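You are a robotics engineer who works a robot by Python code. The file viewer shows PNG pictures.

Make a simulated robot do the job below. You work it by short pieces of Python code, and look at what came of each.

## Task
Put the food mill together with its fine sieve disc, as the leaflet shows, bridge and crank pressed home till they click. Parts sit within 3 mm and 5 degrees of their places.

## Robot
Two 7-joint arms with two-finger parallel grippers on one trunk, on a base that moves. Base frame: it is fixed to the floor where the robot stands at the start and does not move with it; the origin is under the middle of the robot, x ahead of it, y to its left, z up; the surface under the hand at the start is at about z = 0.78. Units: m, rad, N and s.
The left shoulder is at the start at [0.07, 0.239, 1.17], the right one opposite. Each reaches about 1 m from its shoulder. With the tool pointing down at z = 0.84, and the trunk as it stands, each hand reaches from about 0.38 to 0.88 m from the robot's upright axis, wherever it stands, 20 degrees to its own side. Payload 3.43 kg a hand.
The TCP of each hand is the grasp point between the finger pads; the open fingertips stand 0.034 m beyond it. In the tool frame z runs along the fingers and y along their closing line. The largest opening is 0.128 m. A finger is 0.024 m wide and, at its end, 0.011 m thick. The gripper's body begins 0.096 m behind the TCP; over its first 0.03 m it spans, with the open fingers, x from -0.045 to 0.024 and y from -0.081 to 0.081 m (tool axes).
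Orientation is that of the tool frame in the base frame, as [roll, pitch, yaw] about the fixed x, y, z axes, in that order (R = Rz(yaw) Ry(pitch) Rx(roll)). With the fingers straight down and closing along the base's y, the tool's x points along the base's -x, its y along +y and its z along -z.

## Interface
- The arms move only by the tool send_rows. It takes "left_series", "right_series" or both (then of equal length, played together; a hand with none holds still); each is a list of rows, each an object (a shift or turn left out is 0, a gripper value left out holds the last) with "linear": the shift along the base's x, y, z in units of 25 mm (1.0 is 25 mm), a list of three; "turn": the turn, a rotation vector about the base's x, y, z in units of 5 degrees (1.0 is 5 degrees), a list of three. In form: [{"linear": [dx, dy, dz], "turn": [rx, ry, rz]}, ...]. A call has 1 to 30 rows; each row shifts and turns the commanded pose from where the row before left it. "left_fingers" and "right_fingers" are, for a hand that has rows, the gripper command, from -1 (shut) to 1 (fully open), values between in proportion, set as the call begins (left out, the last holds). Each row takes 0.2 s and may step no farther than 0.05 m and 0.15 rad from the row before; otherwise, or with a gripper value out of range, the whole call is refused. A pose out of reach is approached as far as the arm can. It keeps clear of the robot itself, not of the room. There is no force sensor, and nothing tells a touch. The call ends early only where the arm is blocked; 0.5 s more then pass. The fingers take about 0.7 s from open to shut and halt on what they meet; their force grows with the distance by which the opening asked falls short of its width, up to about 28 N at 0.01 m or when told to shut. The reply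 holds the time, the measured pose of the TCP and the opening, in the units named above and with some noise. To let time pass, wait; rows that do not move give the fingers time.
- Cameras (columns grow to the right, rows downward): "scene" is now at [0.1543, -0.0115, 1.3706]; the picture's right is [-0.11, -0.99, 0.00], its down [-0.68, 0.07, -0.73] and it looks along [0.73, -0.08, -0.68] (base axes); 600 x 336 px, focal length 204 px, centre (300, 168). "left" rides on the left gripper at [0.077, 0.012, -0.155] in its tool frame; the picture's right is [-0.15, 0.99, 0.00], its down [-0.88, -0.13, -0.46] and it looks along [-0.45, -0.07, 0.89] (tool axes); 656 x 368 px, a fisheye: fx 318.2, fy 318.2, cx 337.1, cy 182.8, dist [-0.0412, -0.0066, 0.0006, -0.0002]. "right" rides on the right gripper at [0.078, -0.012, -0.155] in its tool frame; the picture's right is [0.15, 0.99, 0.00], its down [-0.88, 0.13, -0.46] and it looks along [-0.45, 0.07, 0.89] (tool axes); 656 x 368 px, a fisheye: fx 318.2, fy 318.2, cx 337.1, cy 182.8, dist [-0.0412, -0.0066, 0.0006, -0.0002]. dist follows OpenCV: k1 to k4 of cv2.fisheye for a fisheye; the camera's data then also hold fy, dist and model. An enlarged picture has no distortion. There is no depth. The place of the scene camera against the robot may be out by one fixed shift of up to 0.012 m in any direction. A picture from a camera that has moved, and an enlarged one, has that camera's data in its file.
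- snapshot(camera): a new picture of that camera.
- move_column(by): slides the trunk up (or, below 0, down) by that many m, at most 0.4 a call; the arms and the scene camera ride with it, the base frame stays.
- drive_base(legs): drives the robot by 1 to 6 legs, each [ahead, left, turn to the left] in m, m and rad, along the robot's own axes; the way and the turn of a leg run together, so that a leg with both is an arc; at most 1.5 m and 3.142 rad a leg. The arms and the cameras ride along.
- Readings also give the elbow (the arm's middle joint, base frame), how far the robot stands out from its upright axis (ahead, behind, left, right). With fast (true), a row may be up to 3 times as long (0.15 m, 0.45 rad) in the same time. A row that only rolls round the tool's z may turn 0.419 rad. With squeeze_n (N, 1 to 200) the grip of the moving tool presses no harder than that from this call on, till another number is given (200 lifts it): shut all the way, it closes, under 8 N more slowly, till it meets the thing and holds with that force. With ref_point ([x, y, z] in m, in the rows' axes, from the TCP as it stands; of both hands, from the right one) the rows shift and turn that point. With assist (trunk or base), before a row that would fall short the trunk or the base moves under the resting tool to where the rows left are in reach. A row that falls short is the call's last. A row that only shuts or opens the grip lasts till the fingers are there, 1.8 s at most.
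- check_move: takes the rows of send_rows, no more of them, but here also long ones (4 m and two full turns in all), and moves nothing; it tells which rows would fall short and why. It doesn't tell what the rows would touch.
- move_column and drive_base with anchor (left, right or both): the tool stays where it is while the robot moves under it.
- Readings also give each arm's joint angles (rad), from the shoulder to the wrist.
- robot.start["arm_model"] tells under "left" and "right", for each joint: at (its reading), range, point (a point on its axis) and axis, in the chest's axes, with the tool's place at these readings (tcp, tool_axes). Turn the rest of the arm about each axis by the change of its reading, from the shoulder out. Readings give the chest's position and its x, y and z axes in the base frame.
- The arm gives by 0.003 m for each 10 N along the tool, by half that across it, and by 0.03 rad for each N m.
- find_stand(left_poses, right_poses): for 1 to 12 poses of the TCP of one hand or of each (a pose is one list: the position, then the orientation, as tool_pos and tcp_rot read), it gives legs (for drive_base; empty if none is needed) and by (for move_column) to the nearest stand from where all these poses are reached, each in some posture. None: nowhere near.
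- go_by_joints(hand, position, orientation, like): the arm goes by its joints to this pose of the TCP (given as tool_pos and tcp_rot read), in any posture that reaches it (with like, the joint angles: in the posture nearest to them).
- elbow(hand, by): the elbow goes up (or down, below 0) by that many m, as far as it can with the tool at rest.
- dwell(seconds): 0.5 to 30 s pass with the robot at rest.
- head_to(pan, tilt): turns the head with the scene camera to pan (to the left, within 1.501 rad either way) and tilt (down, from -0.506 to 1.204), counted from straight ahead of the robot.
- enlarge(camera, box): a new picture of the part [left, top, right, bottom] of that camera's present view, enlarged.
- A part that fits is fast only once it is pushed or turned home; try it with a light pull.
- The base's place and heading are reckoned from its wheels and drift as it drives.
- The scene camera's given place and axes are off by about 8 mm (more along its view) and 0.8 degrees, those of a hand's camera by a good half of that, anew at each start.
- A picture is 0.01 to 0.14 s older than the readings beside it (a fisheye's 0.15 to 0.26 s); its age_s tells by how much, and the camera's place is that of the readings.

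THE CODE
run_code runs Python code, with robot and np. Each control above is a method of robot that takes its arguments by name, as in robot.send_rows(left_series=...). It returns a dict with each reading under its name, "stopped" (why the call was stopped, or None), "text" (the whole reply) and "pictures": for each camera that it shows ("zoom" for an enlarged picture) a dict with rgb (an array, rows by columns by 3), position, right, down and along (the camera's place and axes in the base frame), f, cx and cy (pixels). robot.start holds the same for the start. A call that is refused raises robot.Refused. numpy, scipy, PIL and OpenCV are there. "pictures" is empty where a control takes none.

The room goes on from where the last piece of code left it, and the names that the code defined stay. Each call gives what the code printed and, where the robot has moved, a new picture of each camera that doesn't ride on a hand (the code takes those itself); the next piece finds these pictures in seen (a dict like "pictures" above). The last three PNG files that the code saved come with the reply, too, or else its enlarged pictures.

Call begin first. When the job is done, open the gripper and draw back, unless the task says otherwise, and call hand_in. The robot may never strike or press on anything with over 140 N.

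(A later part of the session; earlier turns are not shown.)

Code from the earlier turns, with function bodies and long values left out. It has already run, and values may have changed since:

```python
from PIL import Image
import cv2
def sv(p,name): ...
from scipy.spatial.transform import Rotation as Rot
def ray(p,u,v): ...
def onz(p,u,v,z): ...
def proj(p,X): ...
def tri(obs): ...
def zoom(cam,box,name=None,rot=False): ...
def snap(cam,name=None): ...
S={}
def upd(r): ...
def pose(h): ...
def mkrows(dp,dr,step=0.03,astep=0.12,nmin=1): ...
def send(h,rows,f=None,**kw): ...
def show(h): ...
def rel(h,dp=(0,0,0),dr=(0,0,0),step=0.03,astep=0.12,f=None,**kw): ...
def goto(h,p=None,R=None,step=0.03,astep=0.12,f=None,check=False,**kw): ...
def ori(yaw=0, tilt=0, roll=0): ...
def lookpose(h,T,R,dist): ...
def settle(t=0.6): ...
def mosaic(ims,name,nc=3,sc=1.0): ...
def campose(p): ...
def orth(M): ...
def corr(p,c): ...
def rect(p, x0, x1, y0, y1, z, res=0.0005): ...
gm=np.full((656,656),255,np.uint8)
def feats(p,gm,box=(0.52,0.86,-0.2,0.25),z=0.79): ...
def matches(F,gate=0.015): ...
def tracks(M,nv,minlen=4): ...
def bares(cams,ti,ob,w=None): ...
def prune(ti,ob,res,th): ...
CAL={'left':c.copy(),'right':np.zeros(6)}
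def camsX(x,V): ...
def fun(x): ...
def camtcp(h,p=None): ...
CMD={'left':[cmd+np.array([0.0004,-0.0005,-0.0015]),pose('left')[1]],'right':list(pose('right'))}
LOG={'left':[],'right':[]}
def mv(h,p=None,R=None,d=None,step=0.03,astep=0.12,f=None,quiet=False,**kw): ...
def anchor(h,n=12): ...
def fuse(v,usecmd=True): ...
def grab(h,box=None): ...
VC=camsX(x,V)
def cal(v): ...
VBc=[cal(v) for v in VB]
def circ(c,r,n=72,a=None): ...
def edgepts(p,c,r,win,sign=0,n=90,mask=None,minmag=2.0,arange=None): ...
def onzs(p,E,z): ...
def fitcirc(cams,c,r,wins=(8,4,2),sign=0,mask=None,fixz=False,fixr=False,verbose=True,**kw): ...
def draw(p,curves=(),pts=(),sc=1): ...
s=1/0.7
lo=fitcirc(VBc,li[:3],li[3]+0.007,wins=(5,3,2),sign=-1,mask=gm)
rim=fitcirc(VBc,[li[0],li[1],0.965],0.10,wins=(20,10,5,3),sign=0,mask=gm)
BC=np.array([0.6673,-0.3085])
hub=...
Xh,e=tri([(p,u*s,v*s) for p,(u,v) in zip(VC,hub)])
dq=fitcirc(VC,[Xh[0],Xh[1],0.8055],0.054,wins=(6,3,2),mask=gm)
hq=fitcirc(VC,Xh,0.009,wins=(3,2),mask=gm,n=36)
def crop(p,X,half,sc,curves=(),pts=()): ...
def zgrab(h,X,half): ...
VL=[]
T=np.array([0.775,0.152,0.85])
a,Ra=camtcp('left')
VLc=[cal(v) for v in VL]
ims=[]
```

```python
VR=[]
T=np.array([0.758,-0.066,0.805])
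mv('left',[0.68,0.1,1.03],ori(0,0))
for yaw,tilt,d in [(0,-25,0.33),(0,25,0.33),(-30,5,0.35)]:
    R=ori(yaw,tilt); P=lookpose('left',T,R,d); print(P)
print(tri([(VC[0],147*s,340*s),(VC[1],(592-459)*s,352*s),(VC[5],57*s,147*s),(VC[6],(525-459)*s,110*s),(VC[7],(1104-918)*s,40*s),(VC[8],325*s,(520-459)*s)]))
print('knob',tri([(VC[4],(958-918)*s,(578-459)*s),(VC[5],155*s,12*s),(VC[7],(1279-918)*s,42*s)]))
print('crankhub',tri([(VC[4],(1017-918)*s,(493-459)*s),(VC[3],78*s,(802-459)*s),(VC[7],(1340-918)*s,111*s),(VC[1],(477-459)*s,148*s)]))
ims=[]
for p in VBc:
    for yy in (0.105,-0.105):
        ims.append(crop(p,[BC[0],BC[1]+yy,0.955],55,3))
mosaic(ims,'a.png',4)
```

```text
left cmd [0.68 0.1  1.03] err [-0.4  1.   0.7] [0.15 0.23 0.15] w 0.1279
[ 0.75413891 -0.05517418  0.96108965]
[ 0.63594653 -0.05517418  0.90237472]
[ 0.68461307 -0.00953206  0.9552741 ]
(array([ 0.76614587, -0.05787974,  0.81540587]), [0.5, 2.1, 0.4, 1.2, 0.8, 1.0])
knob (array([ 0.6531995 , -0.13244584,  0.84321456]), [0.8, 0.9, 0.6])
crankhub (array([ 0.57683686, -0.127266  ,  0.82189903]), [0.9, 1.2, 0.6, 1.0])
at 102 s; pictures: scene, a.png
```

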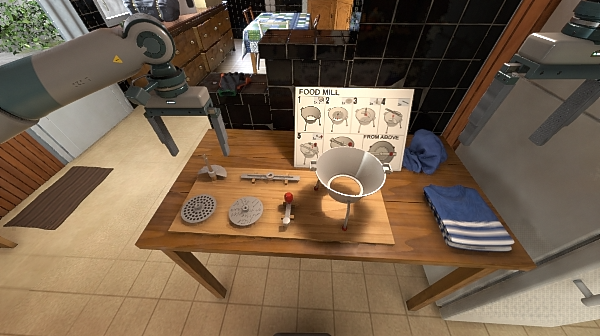

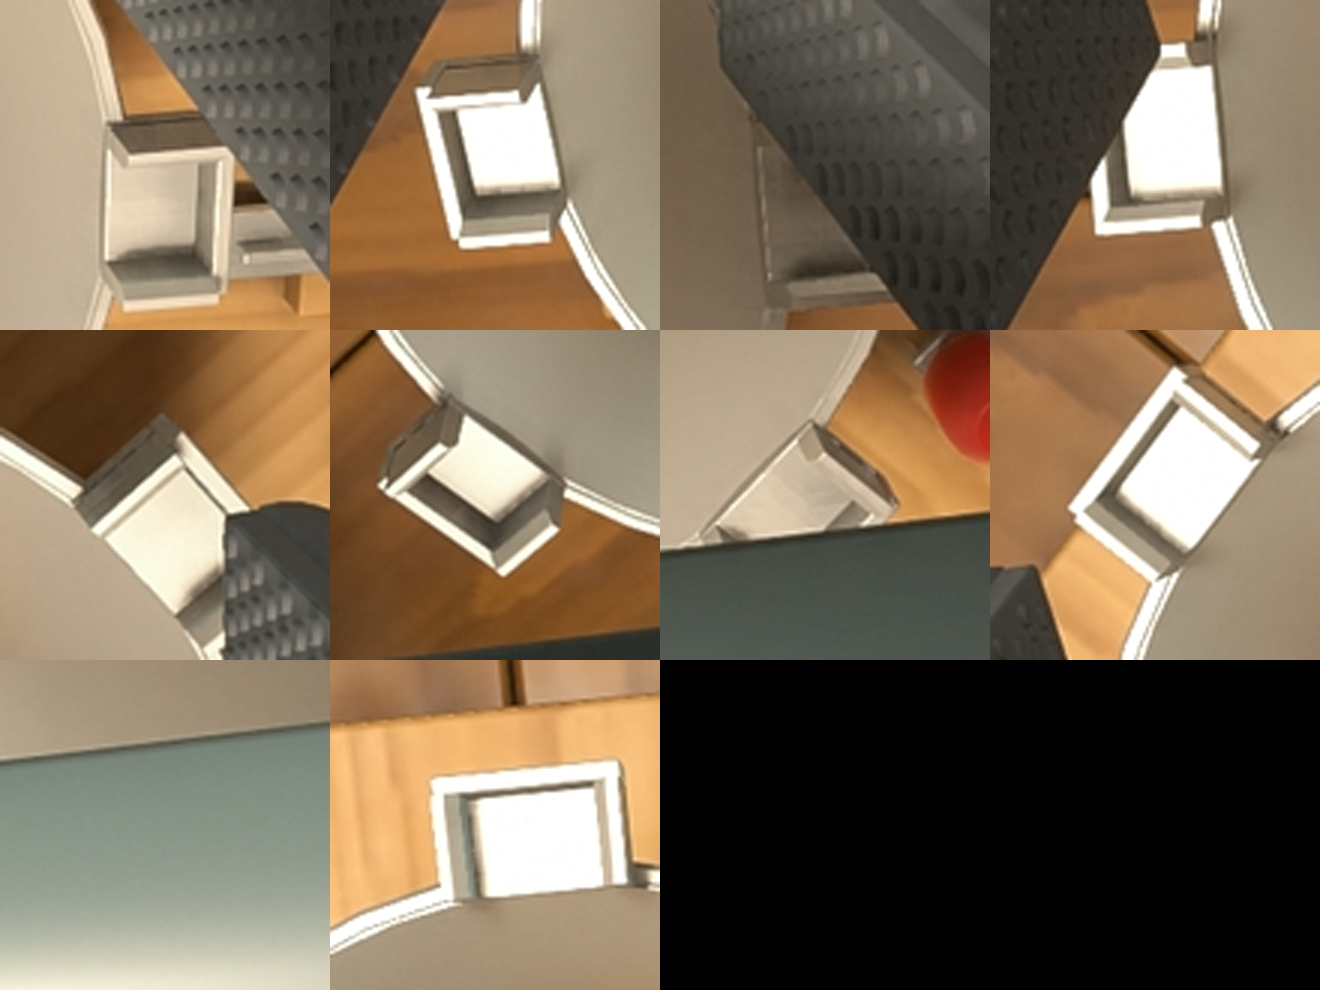

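```python
DC=np.array([0.6255,0.0056])
def fcmd(w): return w/0.128*2-1
def fingers(P,R,w):
    out=[]
    for sg in (1,-1):
        out.append(P+R.apply(np.array([[-0.012,sg*w/2,0.034],[0.012,sg*w/2,0.034],[0.012,sg*w/2,-0.01],[-0.012,sg*w/2,-0.01]])))
        out.append(P+R.apply(np.array([[-0.012,sg*w/2,0.034],[0.012,sg*w/2,0.034],[0.012,sg*(w/2+0.011),0.034],[-0.012,sg*(w/2+0.011),0.034]])))
    return out
mv('left',[DC[0],DC[1],0.90],ori(0,0),f=fcmd(0.045)); settle()
v=grab('left',[257,90,417,250]); p=cal(v)
Image.fromarray(draw(p,fingers(p['fp'],p['fR'],S['left_grip_width'])+[circ([*DC,0.819],0.009),circ([*DC,0.8056],0.0544)],sc=1.5)).save('a.png')
anchor('left')
```

```text
left cmd [0.6255 0.0056 0.9   ] err [ 2.5 -2.1  0.2] [-0.21  0.23  0.26] w 0.0446
anchor 3 [ 0.97 -0.53  0.67] [-0.03  0.24  0.12] sd [1.19 1.27 0.37]
at 104 s; pictures: scene, a.png
```

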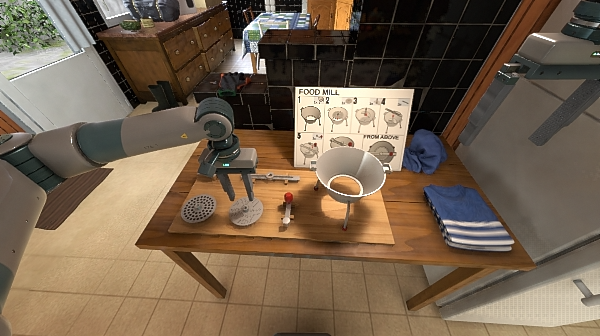

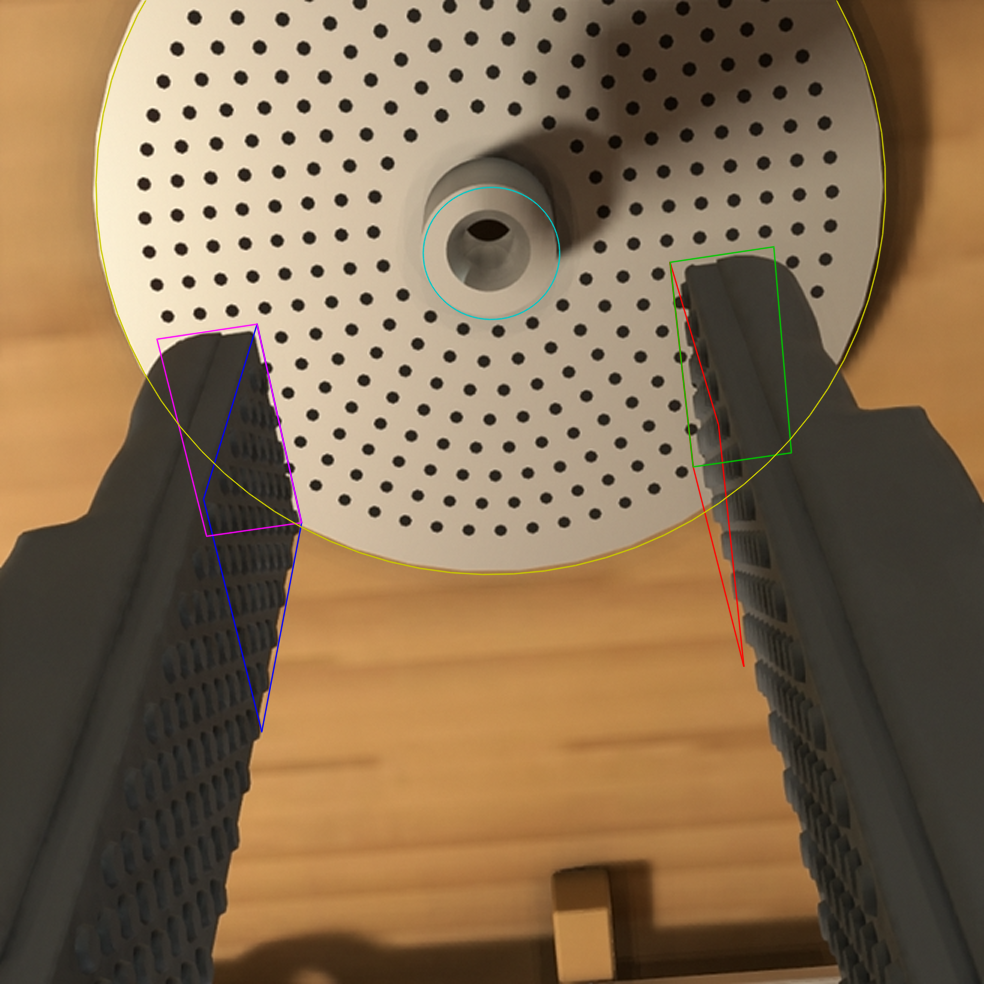

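```python
def fitr(p,c,r,wins=(10,5,3),**kw):
    return fitcirc([p],c,r,wins=wins,fixr=True,**kw)
def fmask(p,w,grow=0.004):
    m=np.full(np.asarray(p['rgb']).shape[:2],255,np.uint8)
    for sg in (1,-1):
        B=np.array([[x_,sg*y_,z_] for x_ in(-0.012-grow/2,0.012+grow/2) for y_,z_ in((w/2-grow/2,0.036),(w/2+0.011+grow,0.036),(w/2-grow/2,-0.09),(w/2+0.03,-0.09))])
        u=proj(p,p['fp']+p['fR'].apply(B)); cv2.fillConvexPoly(m,cv2.convexHull(np.round(u).astype(np.int32)),0)
    return m
mv('left',[DC[0],DC[1],0.86],ori(0,0),f=fcmd(0.034)); settle()
v=grab('left',[217,30,457,270]); p=cal(v); m=fmask(p,S['left_grip_width'])
q=fitr(p,[*DC,0.8056],0.0544,mask=m); print('rel',np.round((q[:3]-p['fp'])*1000,1), p['fp'])
Image.fromarray(draw(p,fingers(p['fp'],p['fR'],S['left_grip_width'])+[circ([q[0],q[1],q[2]+0.0134],0.009),circ(q[:3],0.0544)],sc=1.5)).save('a.png')
```

```text
left cmd [0.6255 0.0056 0.86  ] err [ 0.1 -0.7 -1.8] [-0.09 -0.06  0.21] w 0.0336
[0.6258 0.0056 0.8057 0.0544] med res mm [0.06]
rel [  1.2   0.5 -52.8] [0.62451751 0.00511983 0.8585124 ]
at 106 s; pictures: scene, a.png
```

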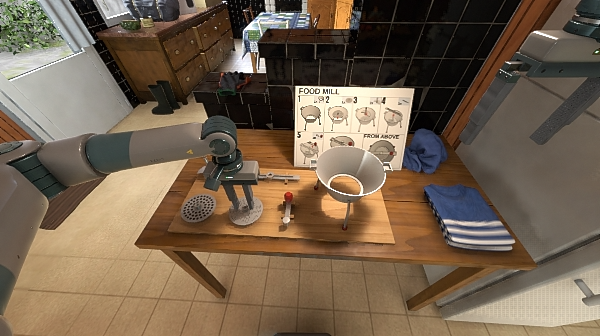

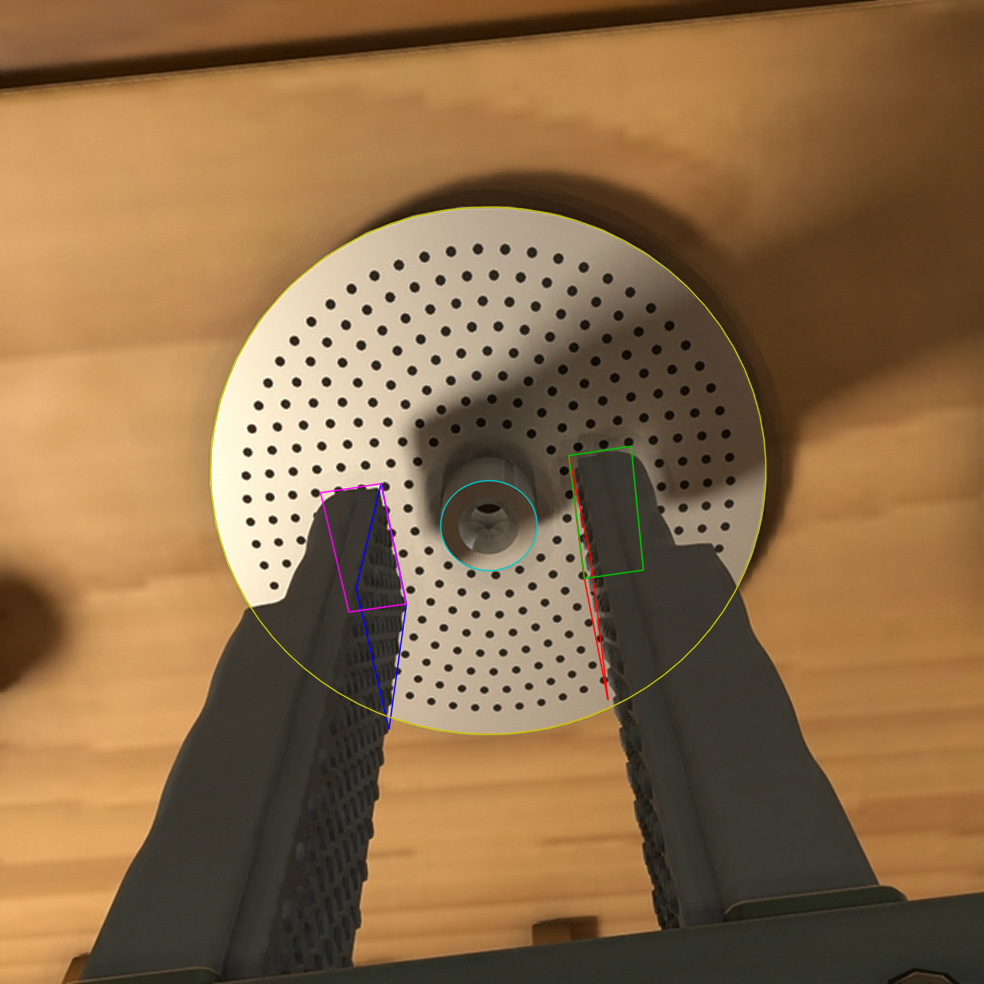

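```python
mv('left',d=[0.0011,0.0003,-0.0168],step=0.006); settle(0.5)
v=grab('left',[217,30,457,270]); p=cal(v); m=fmask(p,S['left_grip_width'])
q=fitr(p,[*DC,0.8056],0.0544,mask=m); print('rel',np.round((q[:3]-p['fp'])*1000,1))
def grip(h,f,n=6,**kw):
    r=send(h,[{'linear':[0,0,0]}]*n,f,**kw); print('width',S[h+'_grip_width']); return r
grip('left',-1,8,squeeze_n=25)
v=grab('left',[217,30,457,270]); p=cal(v); m=fmask(p,S['left_grip_width'])
q=fitr(p,[*DC,0.8056],0.0544,mask=m); print('rel',np.round((q[:3]-p['fp'])*1000,1))
mv('left',d=[0,0,0.025],step=0.005); settle(0.5)
v=grab('left',[217,30,457,270]); p=cal(v); m=fmask(p,S['left_grip_width'])
q=fitr(p,q[:3]+[0,0,0.025],0.0544,mask=m); print('rel',np.round((q[:3]-p['fp'])*1000,1))
Image.fromarray(draw(p,[circ([q[0],q[1],q[2]+0.0134],0.009),circ(q[:3],0.0544)],sc=1.5)).save('a.png')
u=proj(snap('scene'),[*DC,0.82]); zoom('scene',[u[0]-45,u[1]-25,u[0]+45,u[1]+25],'b.png');
```

```text
left cmd [0.6266 0.0059 0.8432] err [0.1 1.  0. ] [-0.09 -0.    0.21] w 0.0336
[0.626  0.0059 0.8057 0.0544] med res mm [0.06]
rel [ -0.1  -0.4 -37.3]
width 0.0172
[0.6256 0.0067 0.8062 0.0544] med res mm [0.06]
rel [ -0.1   0.5 -36.5]
left cmd [0.6266 0.0059 0.8682] err [-1.1  0.4 -1.3] [-0.03 -0.    0.21] w 0.0172
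[0.6251 0.0059 0.8313 0.0544] med res mm [0.06]
rel [ -0.1   0.5 -36.5]
at 112 s; pictures: scene, a.png, b.png
```

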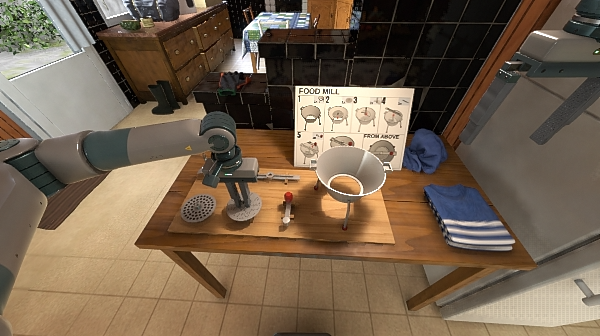

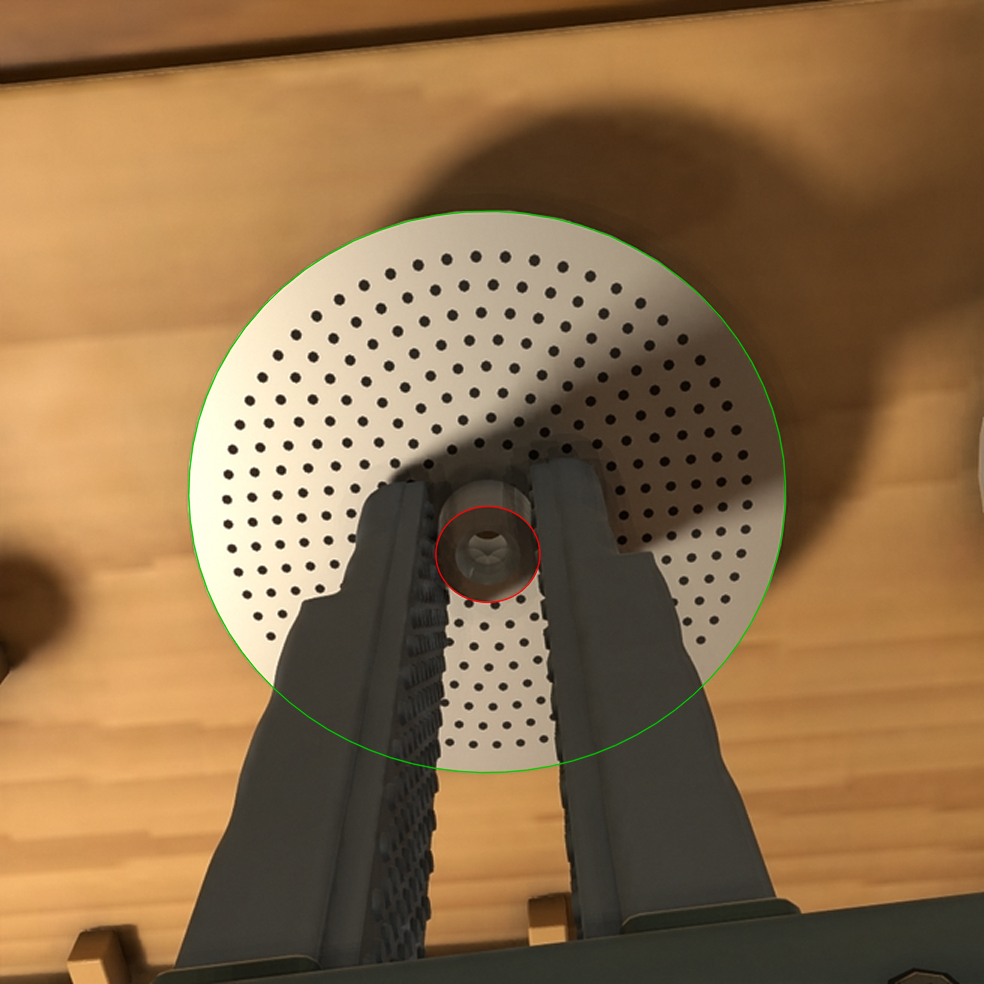

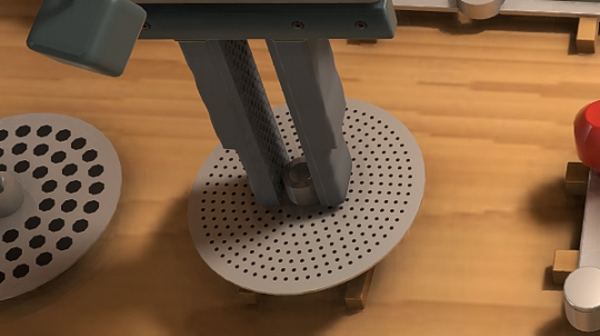

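```python
mv('left',[DC[0],DC[1],1.05],step=0.025)
mv('left',[BC[0],BC[1],1.05],step=0.025)
mv('left',[BC[0],BC[1],1.0],step=0.015); settle()
def bowlrel(name='a.png',wins=(8,4,2),hold=None):
    v=grab('left',[157,0,517,330]); p=cal(v); m=fmask(p,S['left_grip_width'])
    # gripper body
    u=proj(p,p['fp']+p['fR'].apply(np.array([[0.03,-0.09,-0.096],[0.03,0.09,-0.096]]))); 
    k=(u[1,1]-u[0,1])/(u[1,0]-u[0,0]); yy,xx=np.mgrid[:m.shape[0],:m.shape[1]]; m[yy>u[0,1]+k*(xx-u[0,0])]=0
    q=fitr(p,rim[:3],rim[3],mask=m,wins=wins,n=180); print('rim rel',np.round((q[:3]-p['fp'])*1000,1),'fp',np.round(p['fp'],4))
    return p,m,q
p,m,q=bowlrel()
qd=fitr(p,p['fp']+[0,0.0005,-0.0365],0.0544,mask=m,wins=(4,2)); print('disc rel',np.round((qd[:3]-p['fp'])*1000,1))
Image.fromarray(draw(p,[circ(q[:3],q[3]),circ(qd[:3],qd[3]),circ(lo[:3],lo[3])],sc=1.5)).save('a.png')
```

```text
left cmd [0.6255 0.0056 1.05  ] err [-0.8  1.3 -1. ] [-0.09  0.11  0.26] w 0.0172
left cmd [ 0.6673 -0.3085  1.05  ] err [-1.   0.4  0.6] [-0.09 -0.    0.26] w 0.0172
left cmd [ 0.6673 -0.3085  1.    ] err [-0.5 -1.3 -1.6] [0.02 0.   0.26] w 0.0172
[ 0.6676 -0.308   0.9532  0.0978] med res mm [0.13]
rim rel [  1.2   1.5 -46.3] fp [ 0.6665 -0.3095  0.9996]
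[ 0.6663 -0.309   0.9631  0.0544] med res mm [0.1]
disc rel [ -0.1   0.5 -36.5]
at 120 s; pictures: scene, a.png
```

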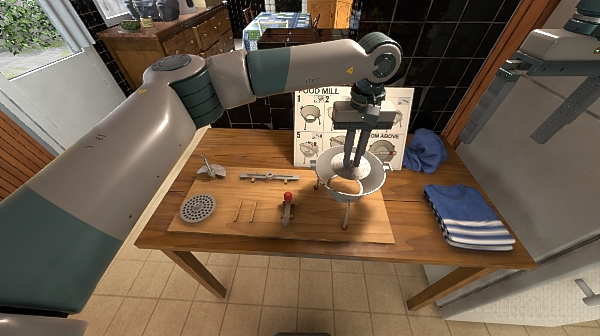

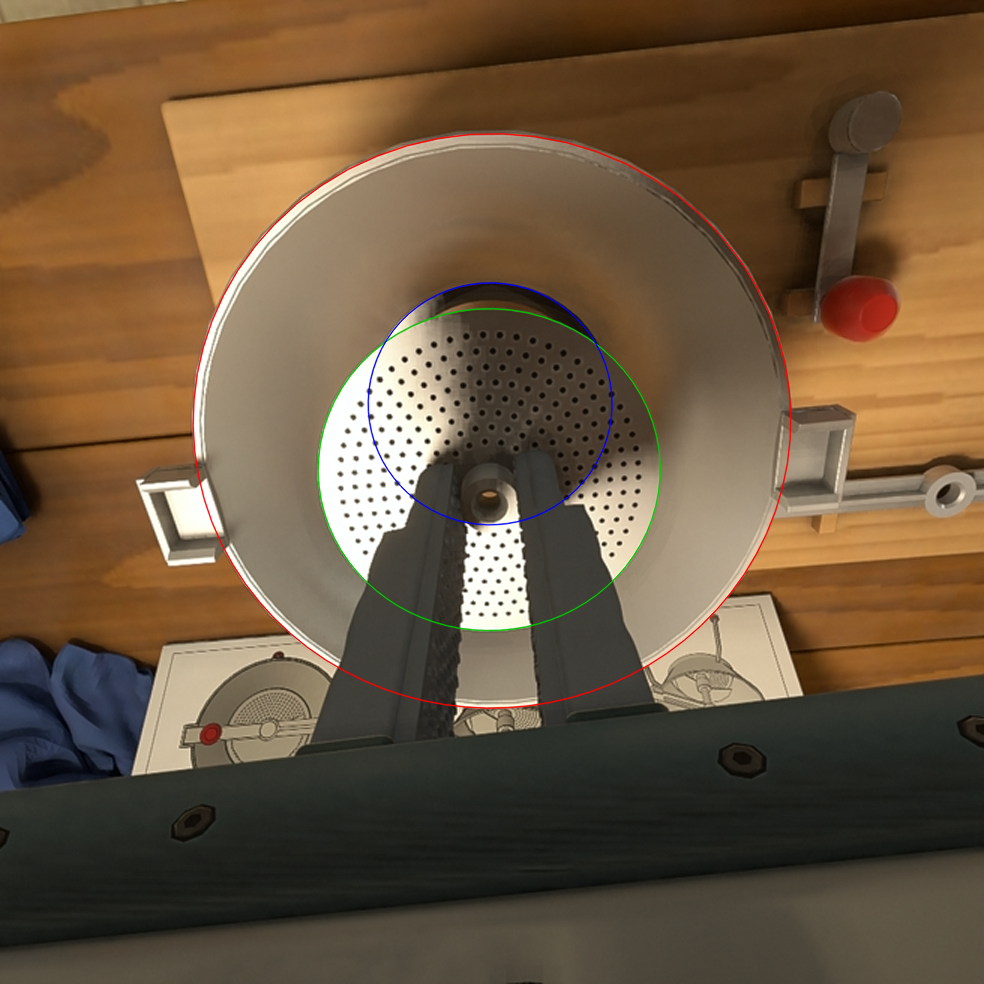

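```python
mv('left',d=[0.0013,0.001,-0.04],step=0.01); settle(0.5)
p,m,q=bowlrel()
mv('left',d=[0,0,-0.034],step=0.008); settle(0.5)
p,m,q=bowlrel()
qd=fitr(p,p['fp']+[0,0.0005,-0.0365],0.0544,mask=m,wins=(3,2)); print('disc rel',np.round((qd[:3]-p['fp'])*1000,1))
Image.fromarray(draw(p,[circ(q[:3],q[3]),circ(qd[:3],qd[3]),circ(lo[:3],lo[3])],sc=1.5)).save('a.png')
```

```text
left cmd [ 0.6686 -0.3075  0.96  ] err [-0.4  0.4 -1.9] [0.02 0.   0.26] w 0.0172
[ 0.6676 -0.3087  0.954   0.0978] med res mm [0.1]
rim rel [-0.3 -1.  -4.6] fp [ 0.6679 -0.3078  0.9586]
left cmd [ 0.6686 -0.3075  0.926 ] err [0.2 0.1 0.2] [0.02 0.   0.26] w 0.0172
[ 0.6679 -0.3079  0.9543  0.0978] med res mm [0.11]
rim rel [-0.5  0.2 28.5] fp [ 0.6685 -0.3081  0.9258]
[ 0.6682 -0.3076  0.8894  0.0544] med res mm [0.09]
disc rel [ -0.2   0.5 -36.4]
at 124 s; pictures: scene, a.png
```

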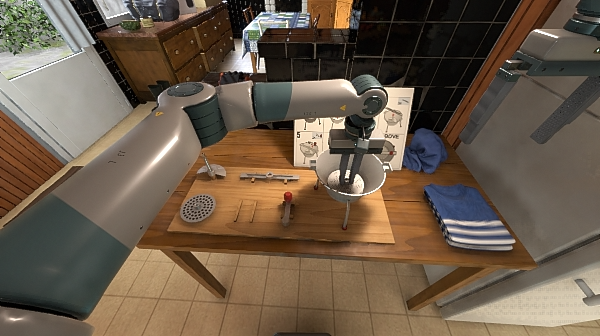

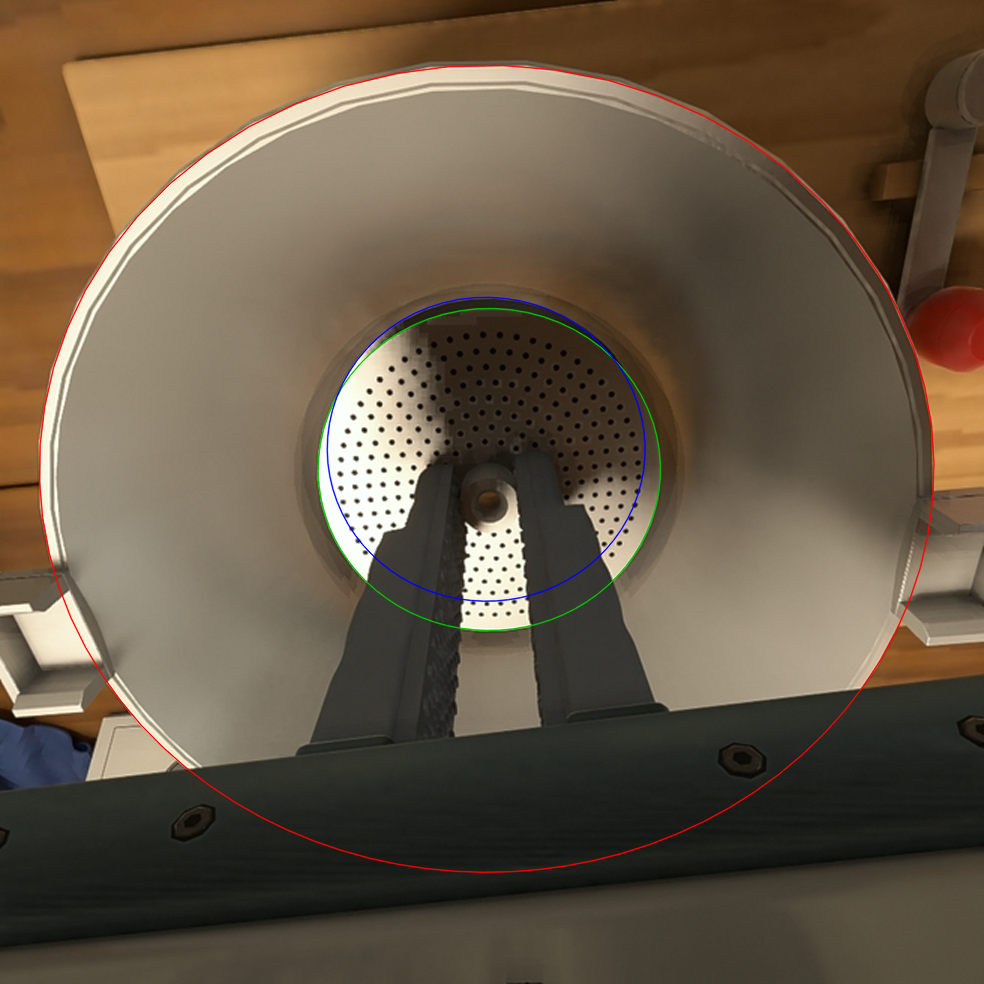

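```python
def stat():
    v=grab('left',[157,0,517,330]); p=cal(v); m=fmask(p,S['left_grip_width'])
    u=proj(p,p['fp']+p['fR'].apply(np.array([[0.03,-0.09,-0.096],[0.03,0.09,-0.096]]))); 
    k=(u[1,1]-u[0,1])/(u[1,0]-u[0,0]); yy,xx=np.mgrid[:m.shape[0],:m.shape[1]]; m[yy>u[0,1]+k*(xx-u[0,0])]=0
    q=fitr(p,rim[:3],rim[3],mask=m,wins=(8,4,2),n=180,verbose=False)
    return p,m,q
mv('left',d=[-0.0003,-0.0003,-0.010],step=0.004,quiet=True)
for i in range(5):
    settle(0.5); p,m,q=stat()
    qd=fitr(p,p['fp']+[0,0.0005,-0.0365],0.0544,mask=m,wins=(3,2),verbose=False)
    print(np.round(CMD['left'][0],4),'rim rel',np.round((q[:3]-p['fp'])*1000,1),'disc rel',np.round((qd[:3]-p['fp'])*1000,1),'cmd+rel',round(CMD['left'][0][2]+q[2]-p['fp'][2],4),'depth',round((q[2]-qd[2])*1000,1))
    if i<4: mv('left',d=[0,0,-0.002],quiet=True)
Image.fromarray(draw(p,[],sc=1.5)).save('a.png')
```

```text
[ 0.6683 -0.3078  0.916 ] rim rel [-0.1 -0.5 38.5] disc rel [ -0.3   0.5 -36.4] cmd+rel 0.9545 depth 74.9
[ 0.6683 -0.3078  0.914 ] rim rel [-0.1 -0.4 41. ] disc rel [ -0.    0.4 -36.6] cmd+rel 0.955 depth 77.6
[ 0.6683 -0.3078  0.912 ] rim rel [-0.6  0.4 40.6] disc rel [  0.    0.3 -36.8] cmd+rel 0.9526 depth 77.4
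[ 0.6683 -0.3078  0.91  ] rim rel [-0.7  0.3 43.1] disc rel [ -0.1   0.6 -36.6] cmd+rel 0.9531 depth 79.6
[ 0.6683 -0.3078  0.908 ] rim rel [-0.8  0.2 44.4] disc rel [ -0.1   0.5 -36.4] cmd+rel 0.9524 depth 80.7
at 129 s; pictures: scene, a.png
```

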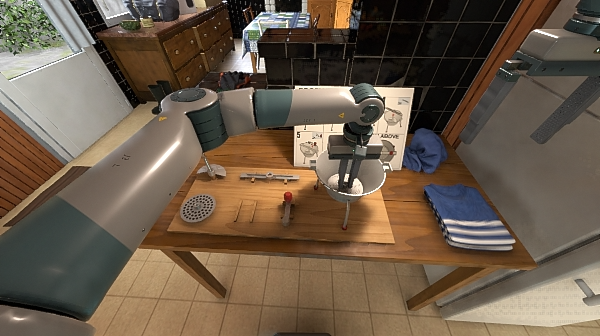

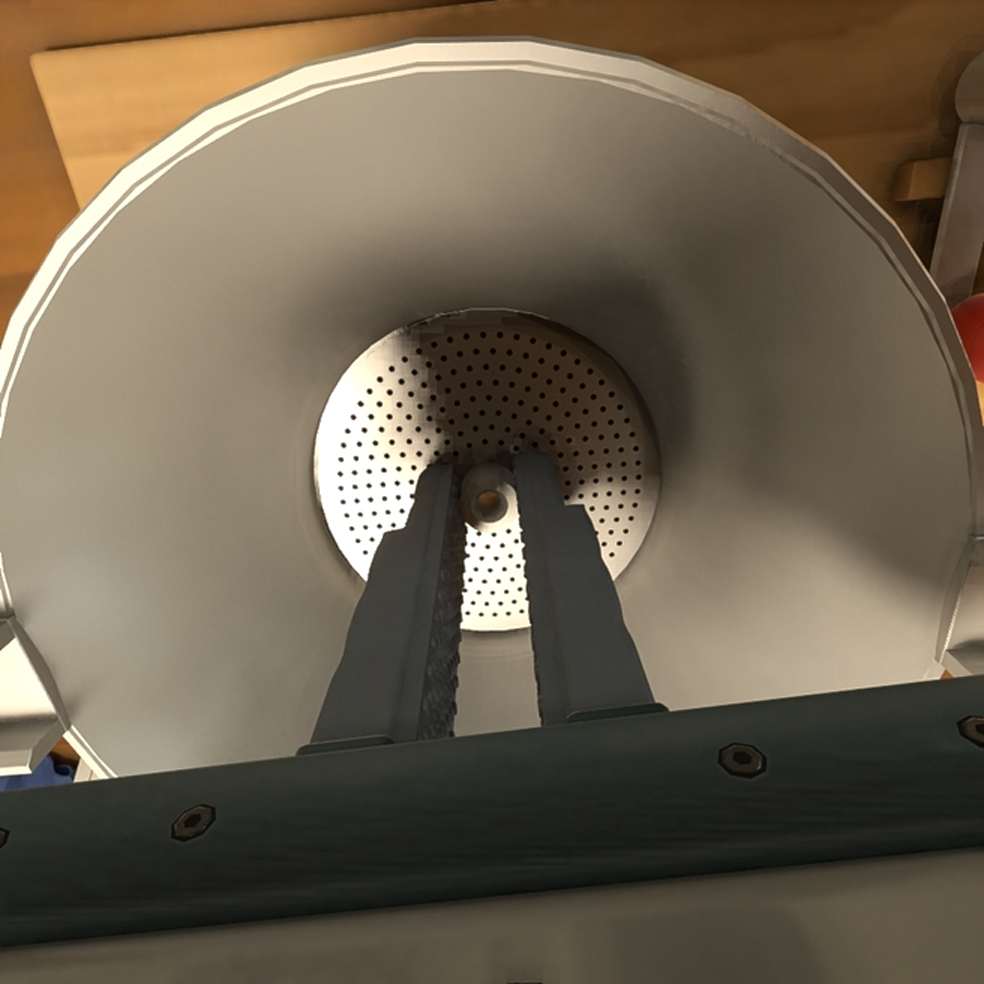

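```python
for i in range(2):
    mv('left',d=[-0.0002,0,-0.0018],quiet=True)
    settle(0.5); p,m,q=stat()
    qd=fitr(p,p['fp']+[0,0.0005,-0.0365],0.0544,mask=m,wins=(3,2),verbose=False)
    print(np.round(CMD['left'][0],4),'rim rel',np.round((q[:3]-p['fp'])*1000,1),'disc rel',np.round((qd[:3]-p['fp'])*1000,1),'cmd+rel',round(CMD['left'][0][2]+q[2]-p['fp'][2],4),'depth',round((q[2]-qd[2])*1000,1),S['left_tool_pos'],np.round(p['fp'],4))
```

```text
[ 0.6681 -0.3078  0.9062] rim rel [-0.8  0.2 44.9] disc rel [ -0.1   0.5 -36.3] cmd+rel 0.9511 depth 81.2 [0.6673, -0.3076, 0.9066] [ 0.6679 -0.3078  0.9067]
[ 0.6679 -0.3078  0.9044] rim rel [-0.  -0.5 47.3] disc rel [ -0.1   0.5 -36.1] cmd+rel 0.9517 depth 83.5 [0.6673, -0.3076, 0.9066] [ 0.6678 -0.3077  0.9062]
at 131 s; pictures: scene, 224_zoom.png, 227_zoom.png
```

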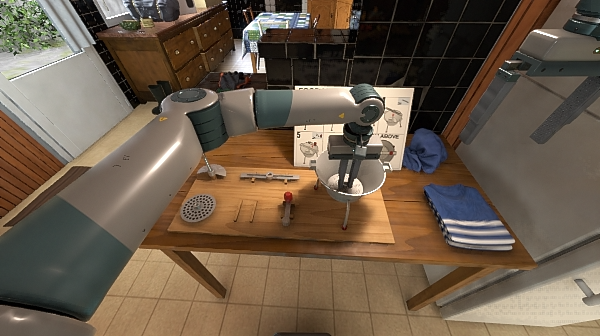

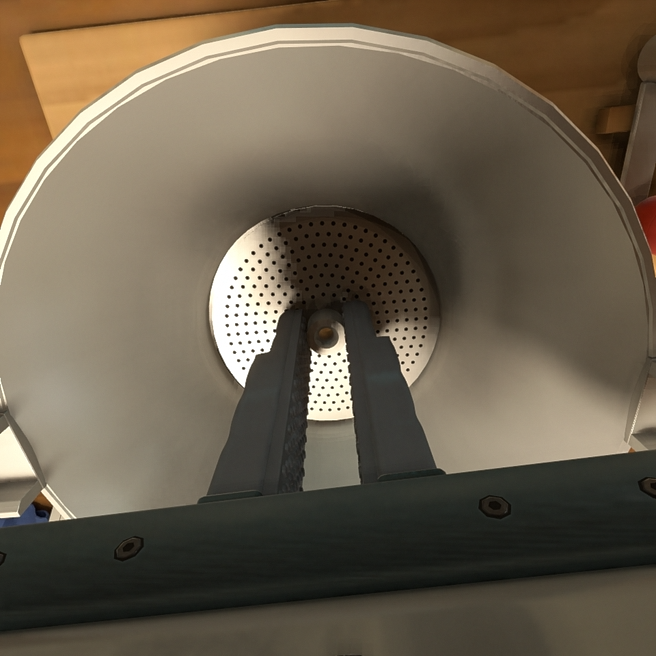

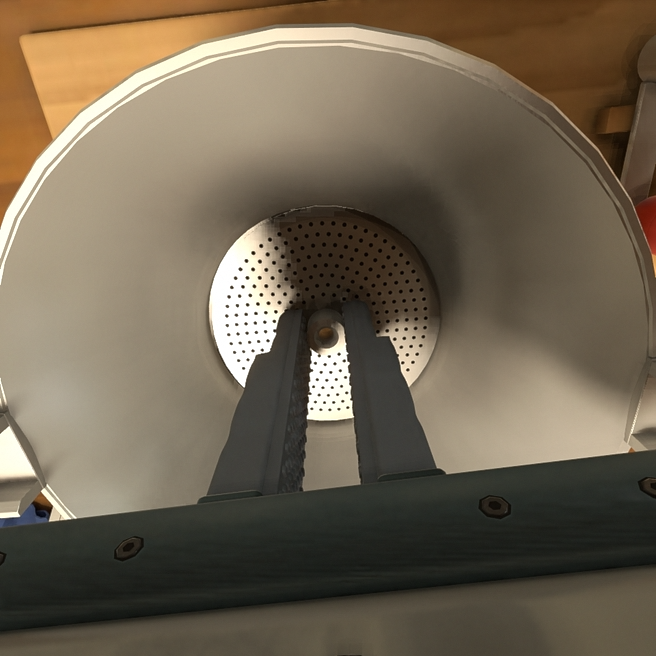

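```python
mv('left',d=[0,0,0.0015],quiet=True)
grip('left',fcmd(0.04),5)
mv('left',d=[0,0,0.03],step=0.008)
mv('left',[BC[0],BC[1],1.03],step=0.02)
grip('left',1,4)
VD=[]
T=np.array([*BC,0.89])
for yaw,tilt,d in [(0,-22,0.34),(0,0,0.34),(90,0,0.34),(90,-22,0.34)]:
    R=ori(yaw,tilt); P=lookpose('left',T,R,d)
    mv('left',P,R); settle()
    VD.append(grab('left',[197,43,477,323]))
VDc=[cal(v) for v in VD]
h2=fitcirc(VDc,[*BC,0.884],0.009,wins=(4,2),mask=gm,n=36)
h3=fitcirc(VDc,[*BC,0.884],0.0055,wins=(3,2),mask=gm,n=36)
d2=fitcirc(VDc,[*BC,0.871],0.0544,wins=(3,2),mask=gm)
r2=fitcirc(VDc,rim[:3],rim[3],wins=(3,2),mask=gm)
mosaic([crop(p,T-[0,0,0.015],130,2.5,[circ(h2[:3],h2[3])]) for p in VDc],'a.png',2)
```

```text
width 0.0403
left cmd [ 0.6679 -0.3078  0.9359] err [1.1 0.2 0. ] [0.02 0.11 0.26] w 0.0403
left cmd [ 0.6673 -0.3085  1.03  ] err [ 0.6  1.2 -0.1] [0.02 0.11 0.26] w 0.0403
width 0.128
left cmd [ 0.6545 -0.297   1.0556] err [-1.2 -0.1 -0. ] [ 0.19 -0.06 -0.23] w 0.128
left cmd [ 0.5934 -0.297   1.0388] err [-0.3 -2.3 -1.5] [ 0.21 -0.23 -0.15] w 0.128
left cmd [ 0.6558 -0.3824  1.0388] err [-0.2 -0.5  0.1] [-0.06  0.38 -0.01] w 0.128
left cmd [ 0.6558 -0.3213  1.0556] err [ 0.1 -1.6  1.1] [ 0.11 -0.14  0.04] w 0.128
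[ 0.6681 -0.308   0.884   0.0092] med res mm [0.14, 0.19, 0.39, 0.21]
[ 0.6681 -0.3079  0.8834  0.0054] med res mm [0.13, 0.28, 0.29, 0.13]
[ 0.6681 -0.3081  0.87    0.0545] med res mm [0.15, 0.36, 0.3, 0.1]
[ 0.6679 -0.309   0.9533  0.0981] med res mm [0.12, 0.18, 0.29, 0.16]
at 147 s; pictures: scene, a.png
```

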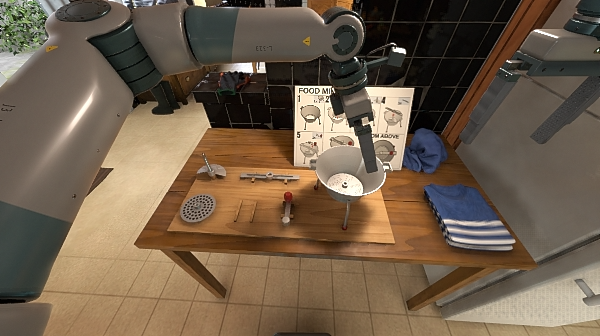

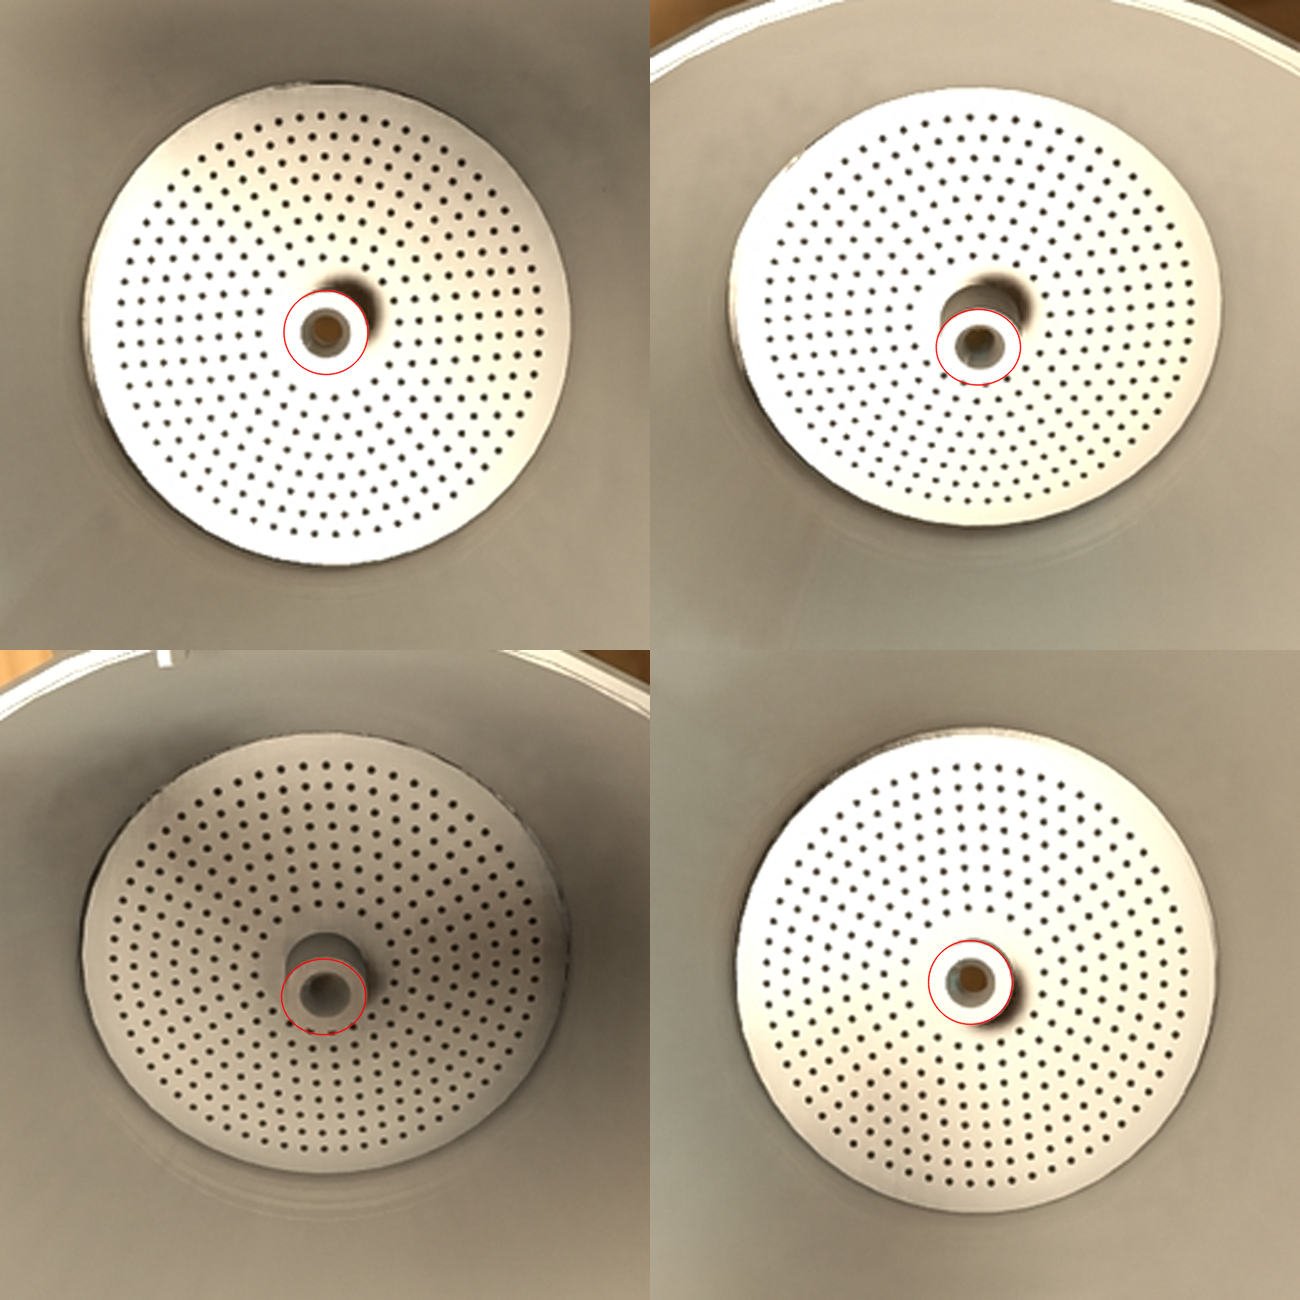

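```python
HC=np.array([0.6681,-0.308])
VG={1:[],-1:[]}
for sg,yaw,tilt in [(-1,90,-25),(-1,0,-25),(-1,0,5),(1,0,5),(1,0,-25),(1,90,10)]:
    T=np.array([BC[0]+sg*0.006,BC[1]+sg*0.105,0.958])
    R=ori(yaw,tilt); P=lookpose('left',T,R,0.30 if tilt<0 else 0.31)
    mv('left',P,R); settle()
    VG[sg].append(zgrab('left',T,40))
mosaic([v['rgb'] for v in VG[-1]+VG[1]],'a.png',3,0.75)
```

```text
left cmd [ 0.6525 -0.4166  1.0842] err [-1.4  1.6 -2.8] [ 0.25 -0.03 -0.28] w 0.128
!! short/blocked [-0.9  0.  -1.2] [-0.1 -0.1  5.9] time: 153.1
left_tool_pos: [0.6573, -0.4047, 1.083]
left_tcp_rot: [-3.14, -0.434, -3.04]
left_grip_width: 0.128
left_joint angles: [1.782, -0.389, -1.539, 0.599, -1.016, 1.88, -1.951]
left_elbow: [0.5414, -0.128, 1.2531]
left hand out of reach, approached as far as the arm can: row 14 (row 14: joint 2 at its end (1 is at the shoulder); short by 0.001 m and 0.105 rad)
right_tool_pos: [0.5781, -0.55
Traceback (most recent call last):
  File "code32", line 7, in <module>
    mv('left',P,R); settle()
    ~~^^^^^^^^^^^^
  File "code18", line 14, in mv
    raise RuntimeError('short')
RuntimeError: short
at 153 s; pictures: scene, 250_zoom.png
```

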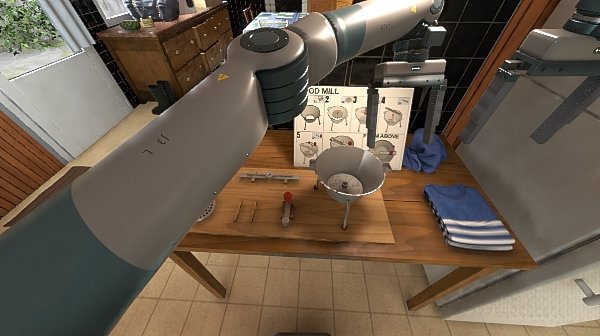

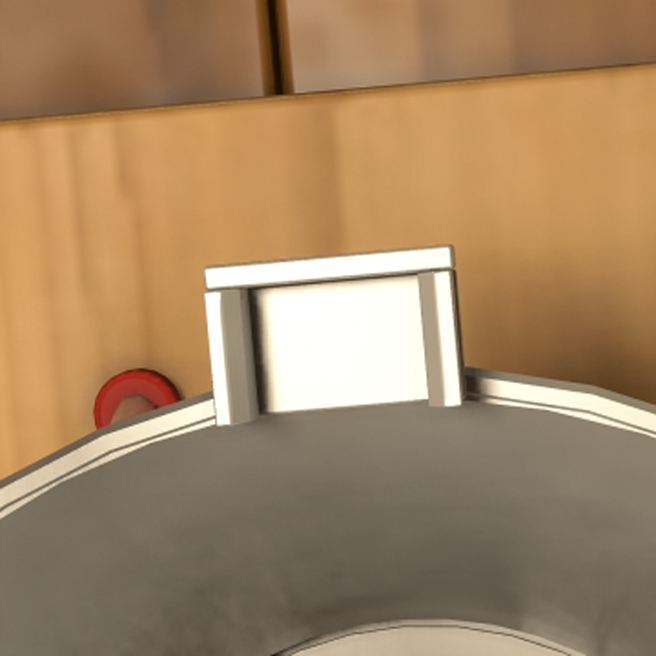

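```python
def resync(h):
    settle(0.5); a,Ra=camtcp(h); CMD[h]=[(a+pose(h)[0])/2,Rot.from_quat([Ra.as_quat(),pose(h)[1].as_quat()]).mean()]; LOG[h]=[]
resync('left')
for sg,yaw,tilt in [(-1,10,5),(1,0,5),(1,0,-25),(1,90,10)]:
    T=np.array([BC[0]+sg*0.006,BC[1]+sg*0.105,0.958])
    R=ori(yaw,tilt); P=lookpose('left',T,R,0.30 if tilt<0 else 0.31)
    mv('left',P,R); settle()
    VG[sg].append(zgrab('left',T,40))
mosaic([v['rgb'] for v in VG[-1]+VG[1]],'a.png',3,1)
```

```text
!! short/blocked [ 5.1  3.5 -1.2] [-1.   3.3  1.8] time: 155.1
left_tool_pos: [0.5949, -0.413, 1.073]
left_tcp_rot: [-3.136, 0.027, -2.936]
left_grip_width: 0.128
left_joint angles: [1.958, -0.248, -1.634, 1.326, -1.197, 1.508, -1.382]
left_elbow: [0.5472, -0.0718, 1.3211]
right_tool_pos: [0.5753, -0.5567, 1.1494]
right_tcp_rot: [-3.141, 0.023, -3.1]
right_grip_width: 0.1275
right_joint angles: [-0.421, 2.159, 0.693, 2.004, 2.114, -1.494, 0.696]
r
Traceback (most recent call last):
  File "code33", line 8, in <module>
    mv('left',P,R); settle()
    ~~^^^^^^^^^^^^
  File "code18", line 14, in mv
    raise RuntimeError('short')
RuntimeError: short
at 155 s; pictures: scene
```

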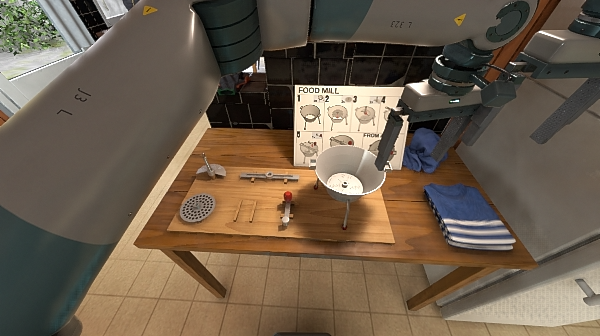

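```python
print(S['text'])
r=rel('left',[0,0.08,0.0],step=0.015); print(r['text'])
resync('left')
```

```text
time: 155.1
left_tool_pos: [0.5949, -0.413, 1.073]
left_tcp_rot: [-3.136, 0.027, -2.936]
left_grip_width: 0.128
left_joint angles: [1.958, -0.248, -1.634, 1.326, -1.197, 1.508, -1.382]
left_elbow: [0.5472, -0.0718, 1.3211]
right_tool_pos: [0.5753, -0.5567, 1.1494]
right_tcp_rot: [-3.141, 0.023, -3.1]
right_grip_width: 0.1275
right_joint angles: [-0.421, 2.159, 0.693, 2.004, 2.114, -1.494, 0.696]
right_elbow: [0.2957, -0.7606, 1.3911]
left joints allow a turn about the tool's z of: [1.571, -2.793]
trunk travel left (down, up): [-0.65, 0.29]
robot x, y, heading: [0.0983, -0.1782, -0.002]
stands out: [0.553, 0.299, 0.309, 0.675]
chest position: [0.1026, -0.1795, 1.1669]
chest axes: [[1.0, 0.0007, -0.0038], [-0.0007, 1.0, 0.0025], [0.0038, -0.0025, 1.0]]
head pan, tilt: [0.0, 0.798]
time: 157.5
left_tool_pos: [0.5901, -0.3355, 1.0745]
left_tcp_rot: [3.138, 0.083, -2.972]
left_grip_width: 0.128
left_joint angles: [1.981, -0.073, -1.644, 1.606, -1.248, 1.482, -1.325]
left_elbow: [0.5592, -0.0004, 1.3337]
right_tool_pos: [0.578, -0.5554, 1.1515]
right_tcp_rot: [3.142, 0.002, -3.139]
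right_grip_width: 0.128
right_joint angles: [-0.431, 2.178, 0.688, 1.976, 2.133, -1.503, 0.717]
right_elbow: [0.3022, -0.7527, 1.3947]
left joints allow a turn about the tool's z of: [1.745, -4.014]
trunk travel left (down, up): [-0.65, 0.29]
robot x, y, heading: [0.0983, -0.1782, -0.002]
stands out: [0.553, 0.299, 0.301, 0.67]
chest position: [0.1024, -0.179, 1.1669]
chest axes: [[1.0, 0.0006, -0.0036], [-0.0006, 1.0, 0.0021], [0.0036, -0.0021, 1.0]]
head pan, tilt: [0.0, 0.798]
at 158 s; pictures: scene
```

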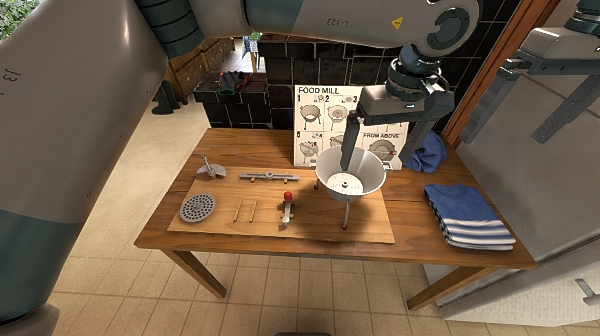

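```python
CMD['right']=list(pose('right')); LOG['right']=[]
mv('right',[0.47,-0.66,1.12],ori(0,0)); print(S['right_elbow'],S['stands out'])
for sg,yaw,tilt in [(-1,10,5),(1,0,5),(1,0,-25),(1,90,10)]:
    T=np.array([BC[0]+sg*0.006,BC[1]+sg*0.105,0.958])
    R=ori(yaw,tilt); P=lookpose('left',T,R,0.30 if tilt<0 else 0.31)
    mv('left',P,R); settle()
    VG[sg].append(zgrab('left',T,40))
mosaic([v['rgb'] for v in VG[-1]+VG[1]],'a.png',3,1)
```

```text
right cmd [ 0.47 -0.66  1.12] err [ 0.8 -0.3  0. ] [ 0.09 -0.11  0.15] w 0.128
[0.2017, -0.8375, 1.2489] [0.553, 0.299, 0.301, 0.742]
left cmd [ 0.5898 -0.4165  1.0742] err [ 2.1  1.4 -0.6] [ 0.09 -0.32  0.24] w 0.128
left cmd [ 0.6023 -0.1941  1.0742] err [-0.9 -1.8  2.5] [-0.03 -0.44  0.09] w 0.128
left cmd [ 0.6702 -0.1947  1.0842] err [0.8 1.1 0.8] [ 0.08 -0.19  0.28] w 0.128
left cmd [ 0.6639 -0.2843  1.0676] err [1.  1.3 0.5] [ 0.43 -0.09  0.26] w 0.128
at 171 s; pictures: scene, a.png
```

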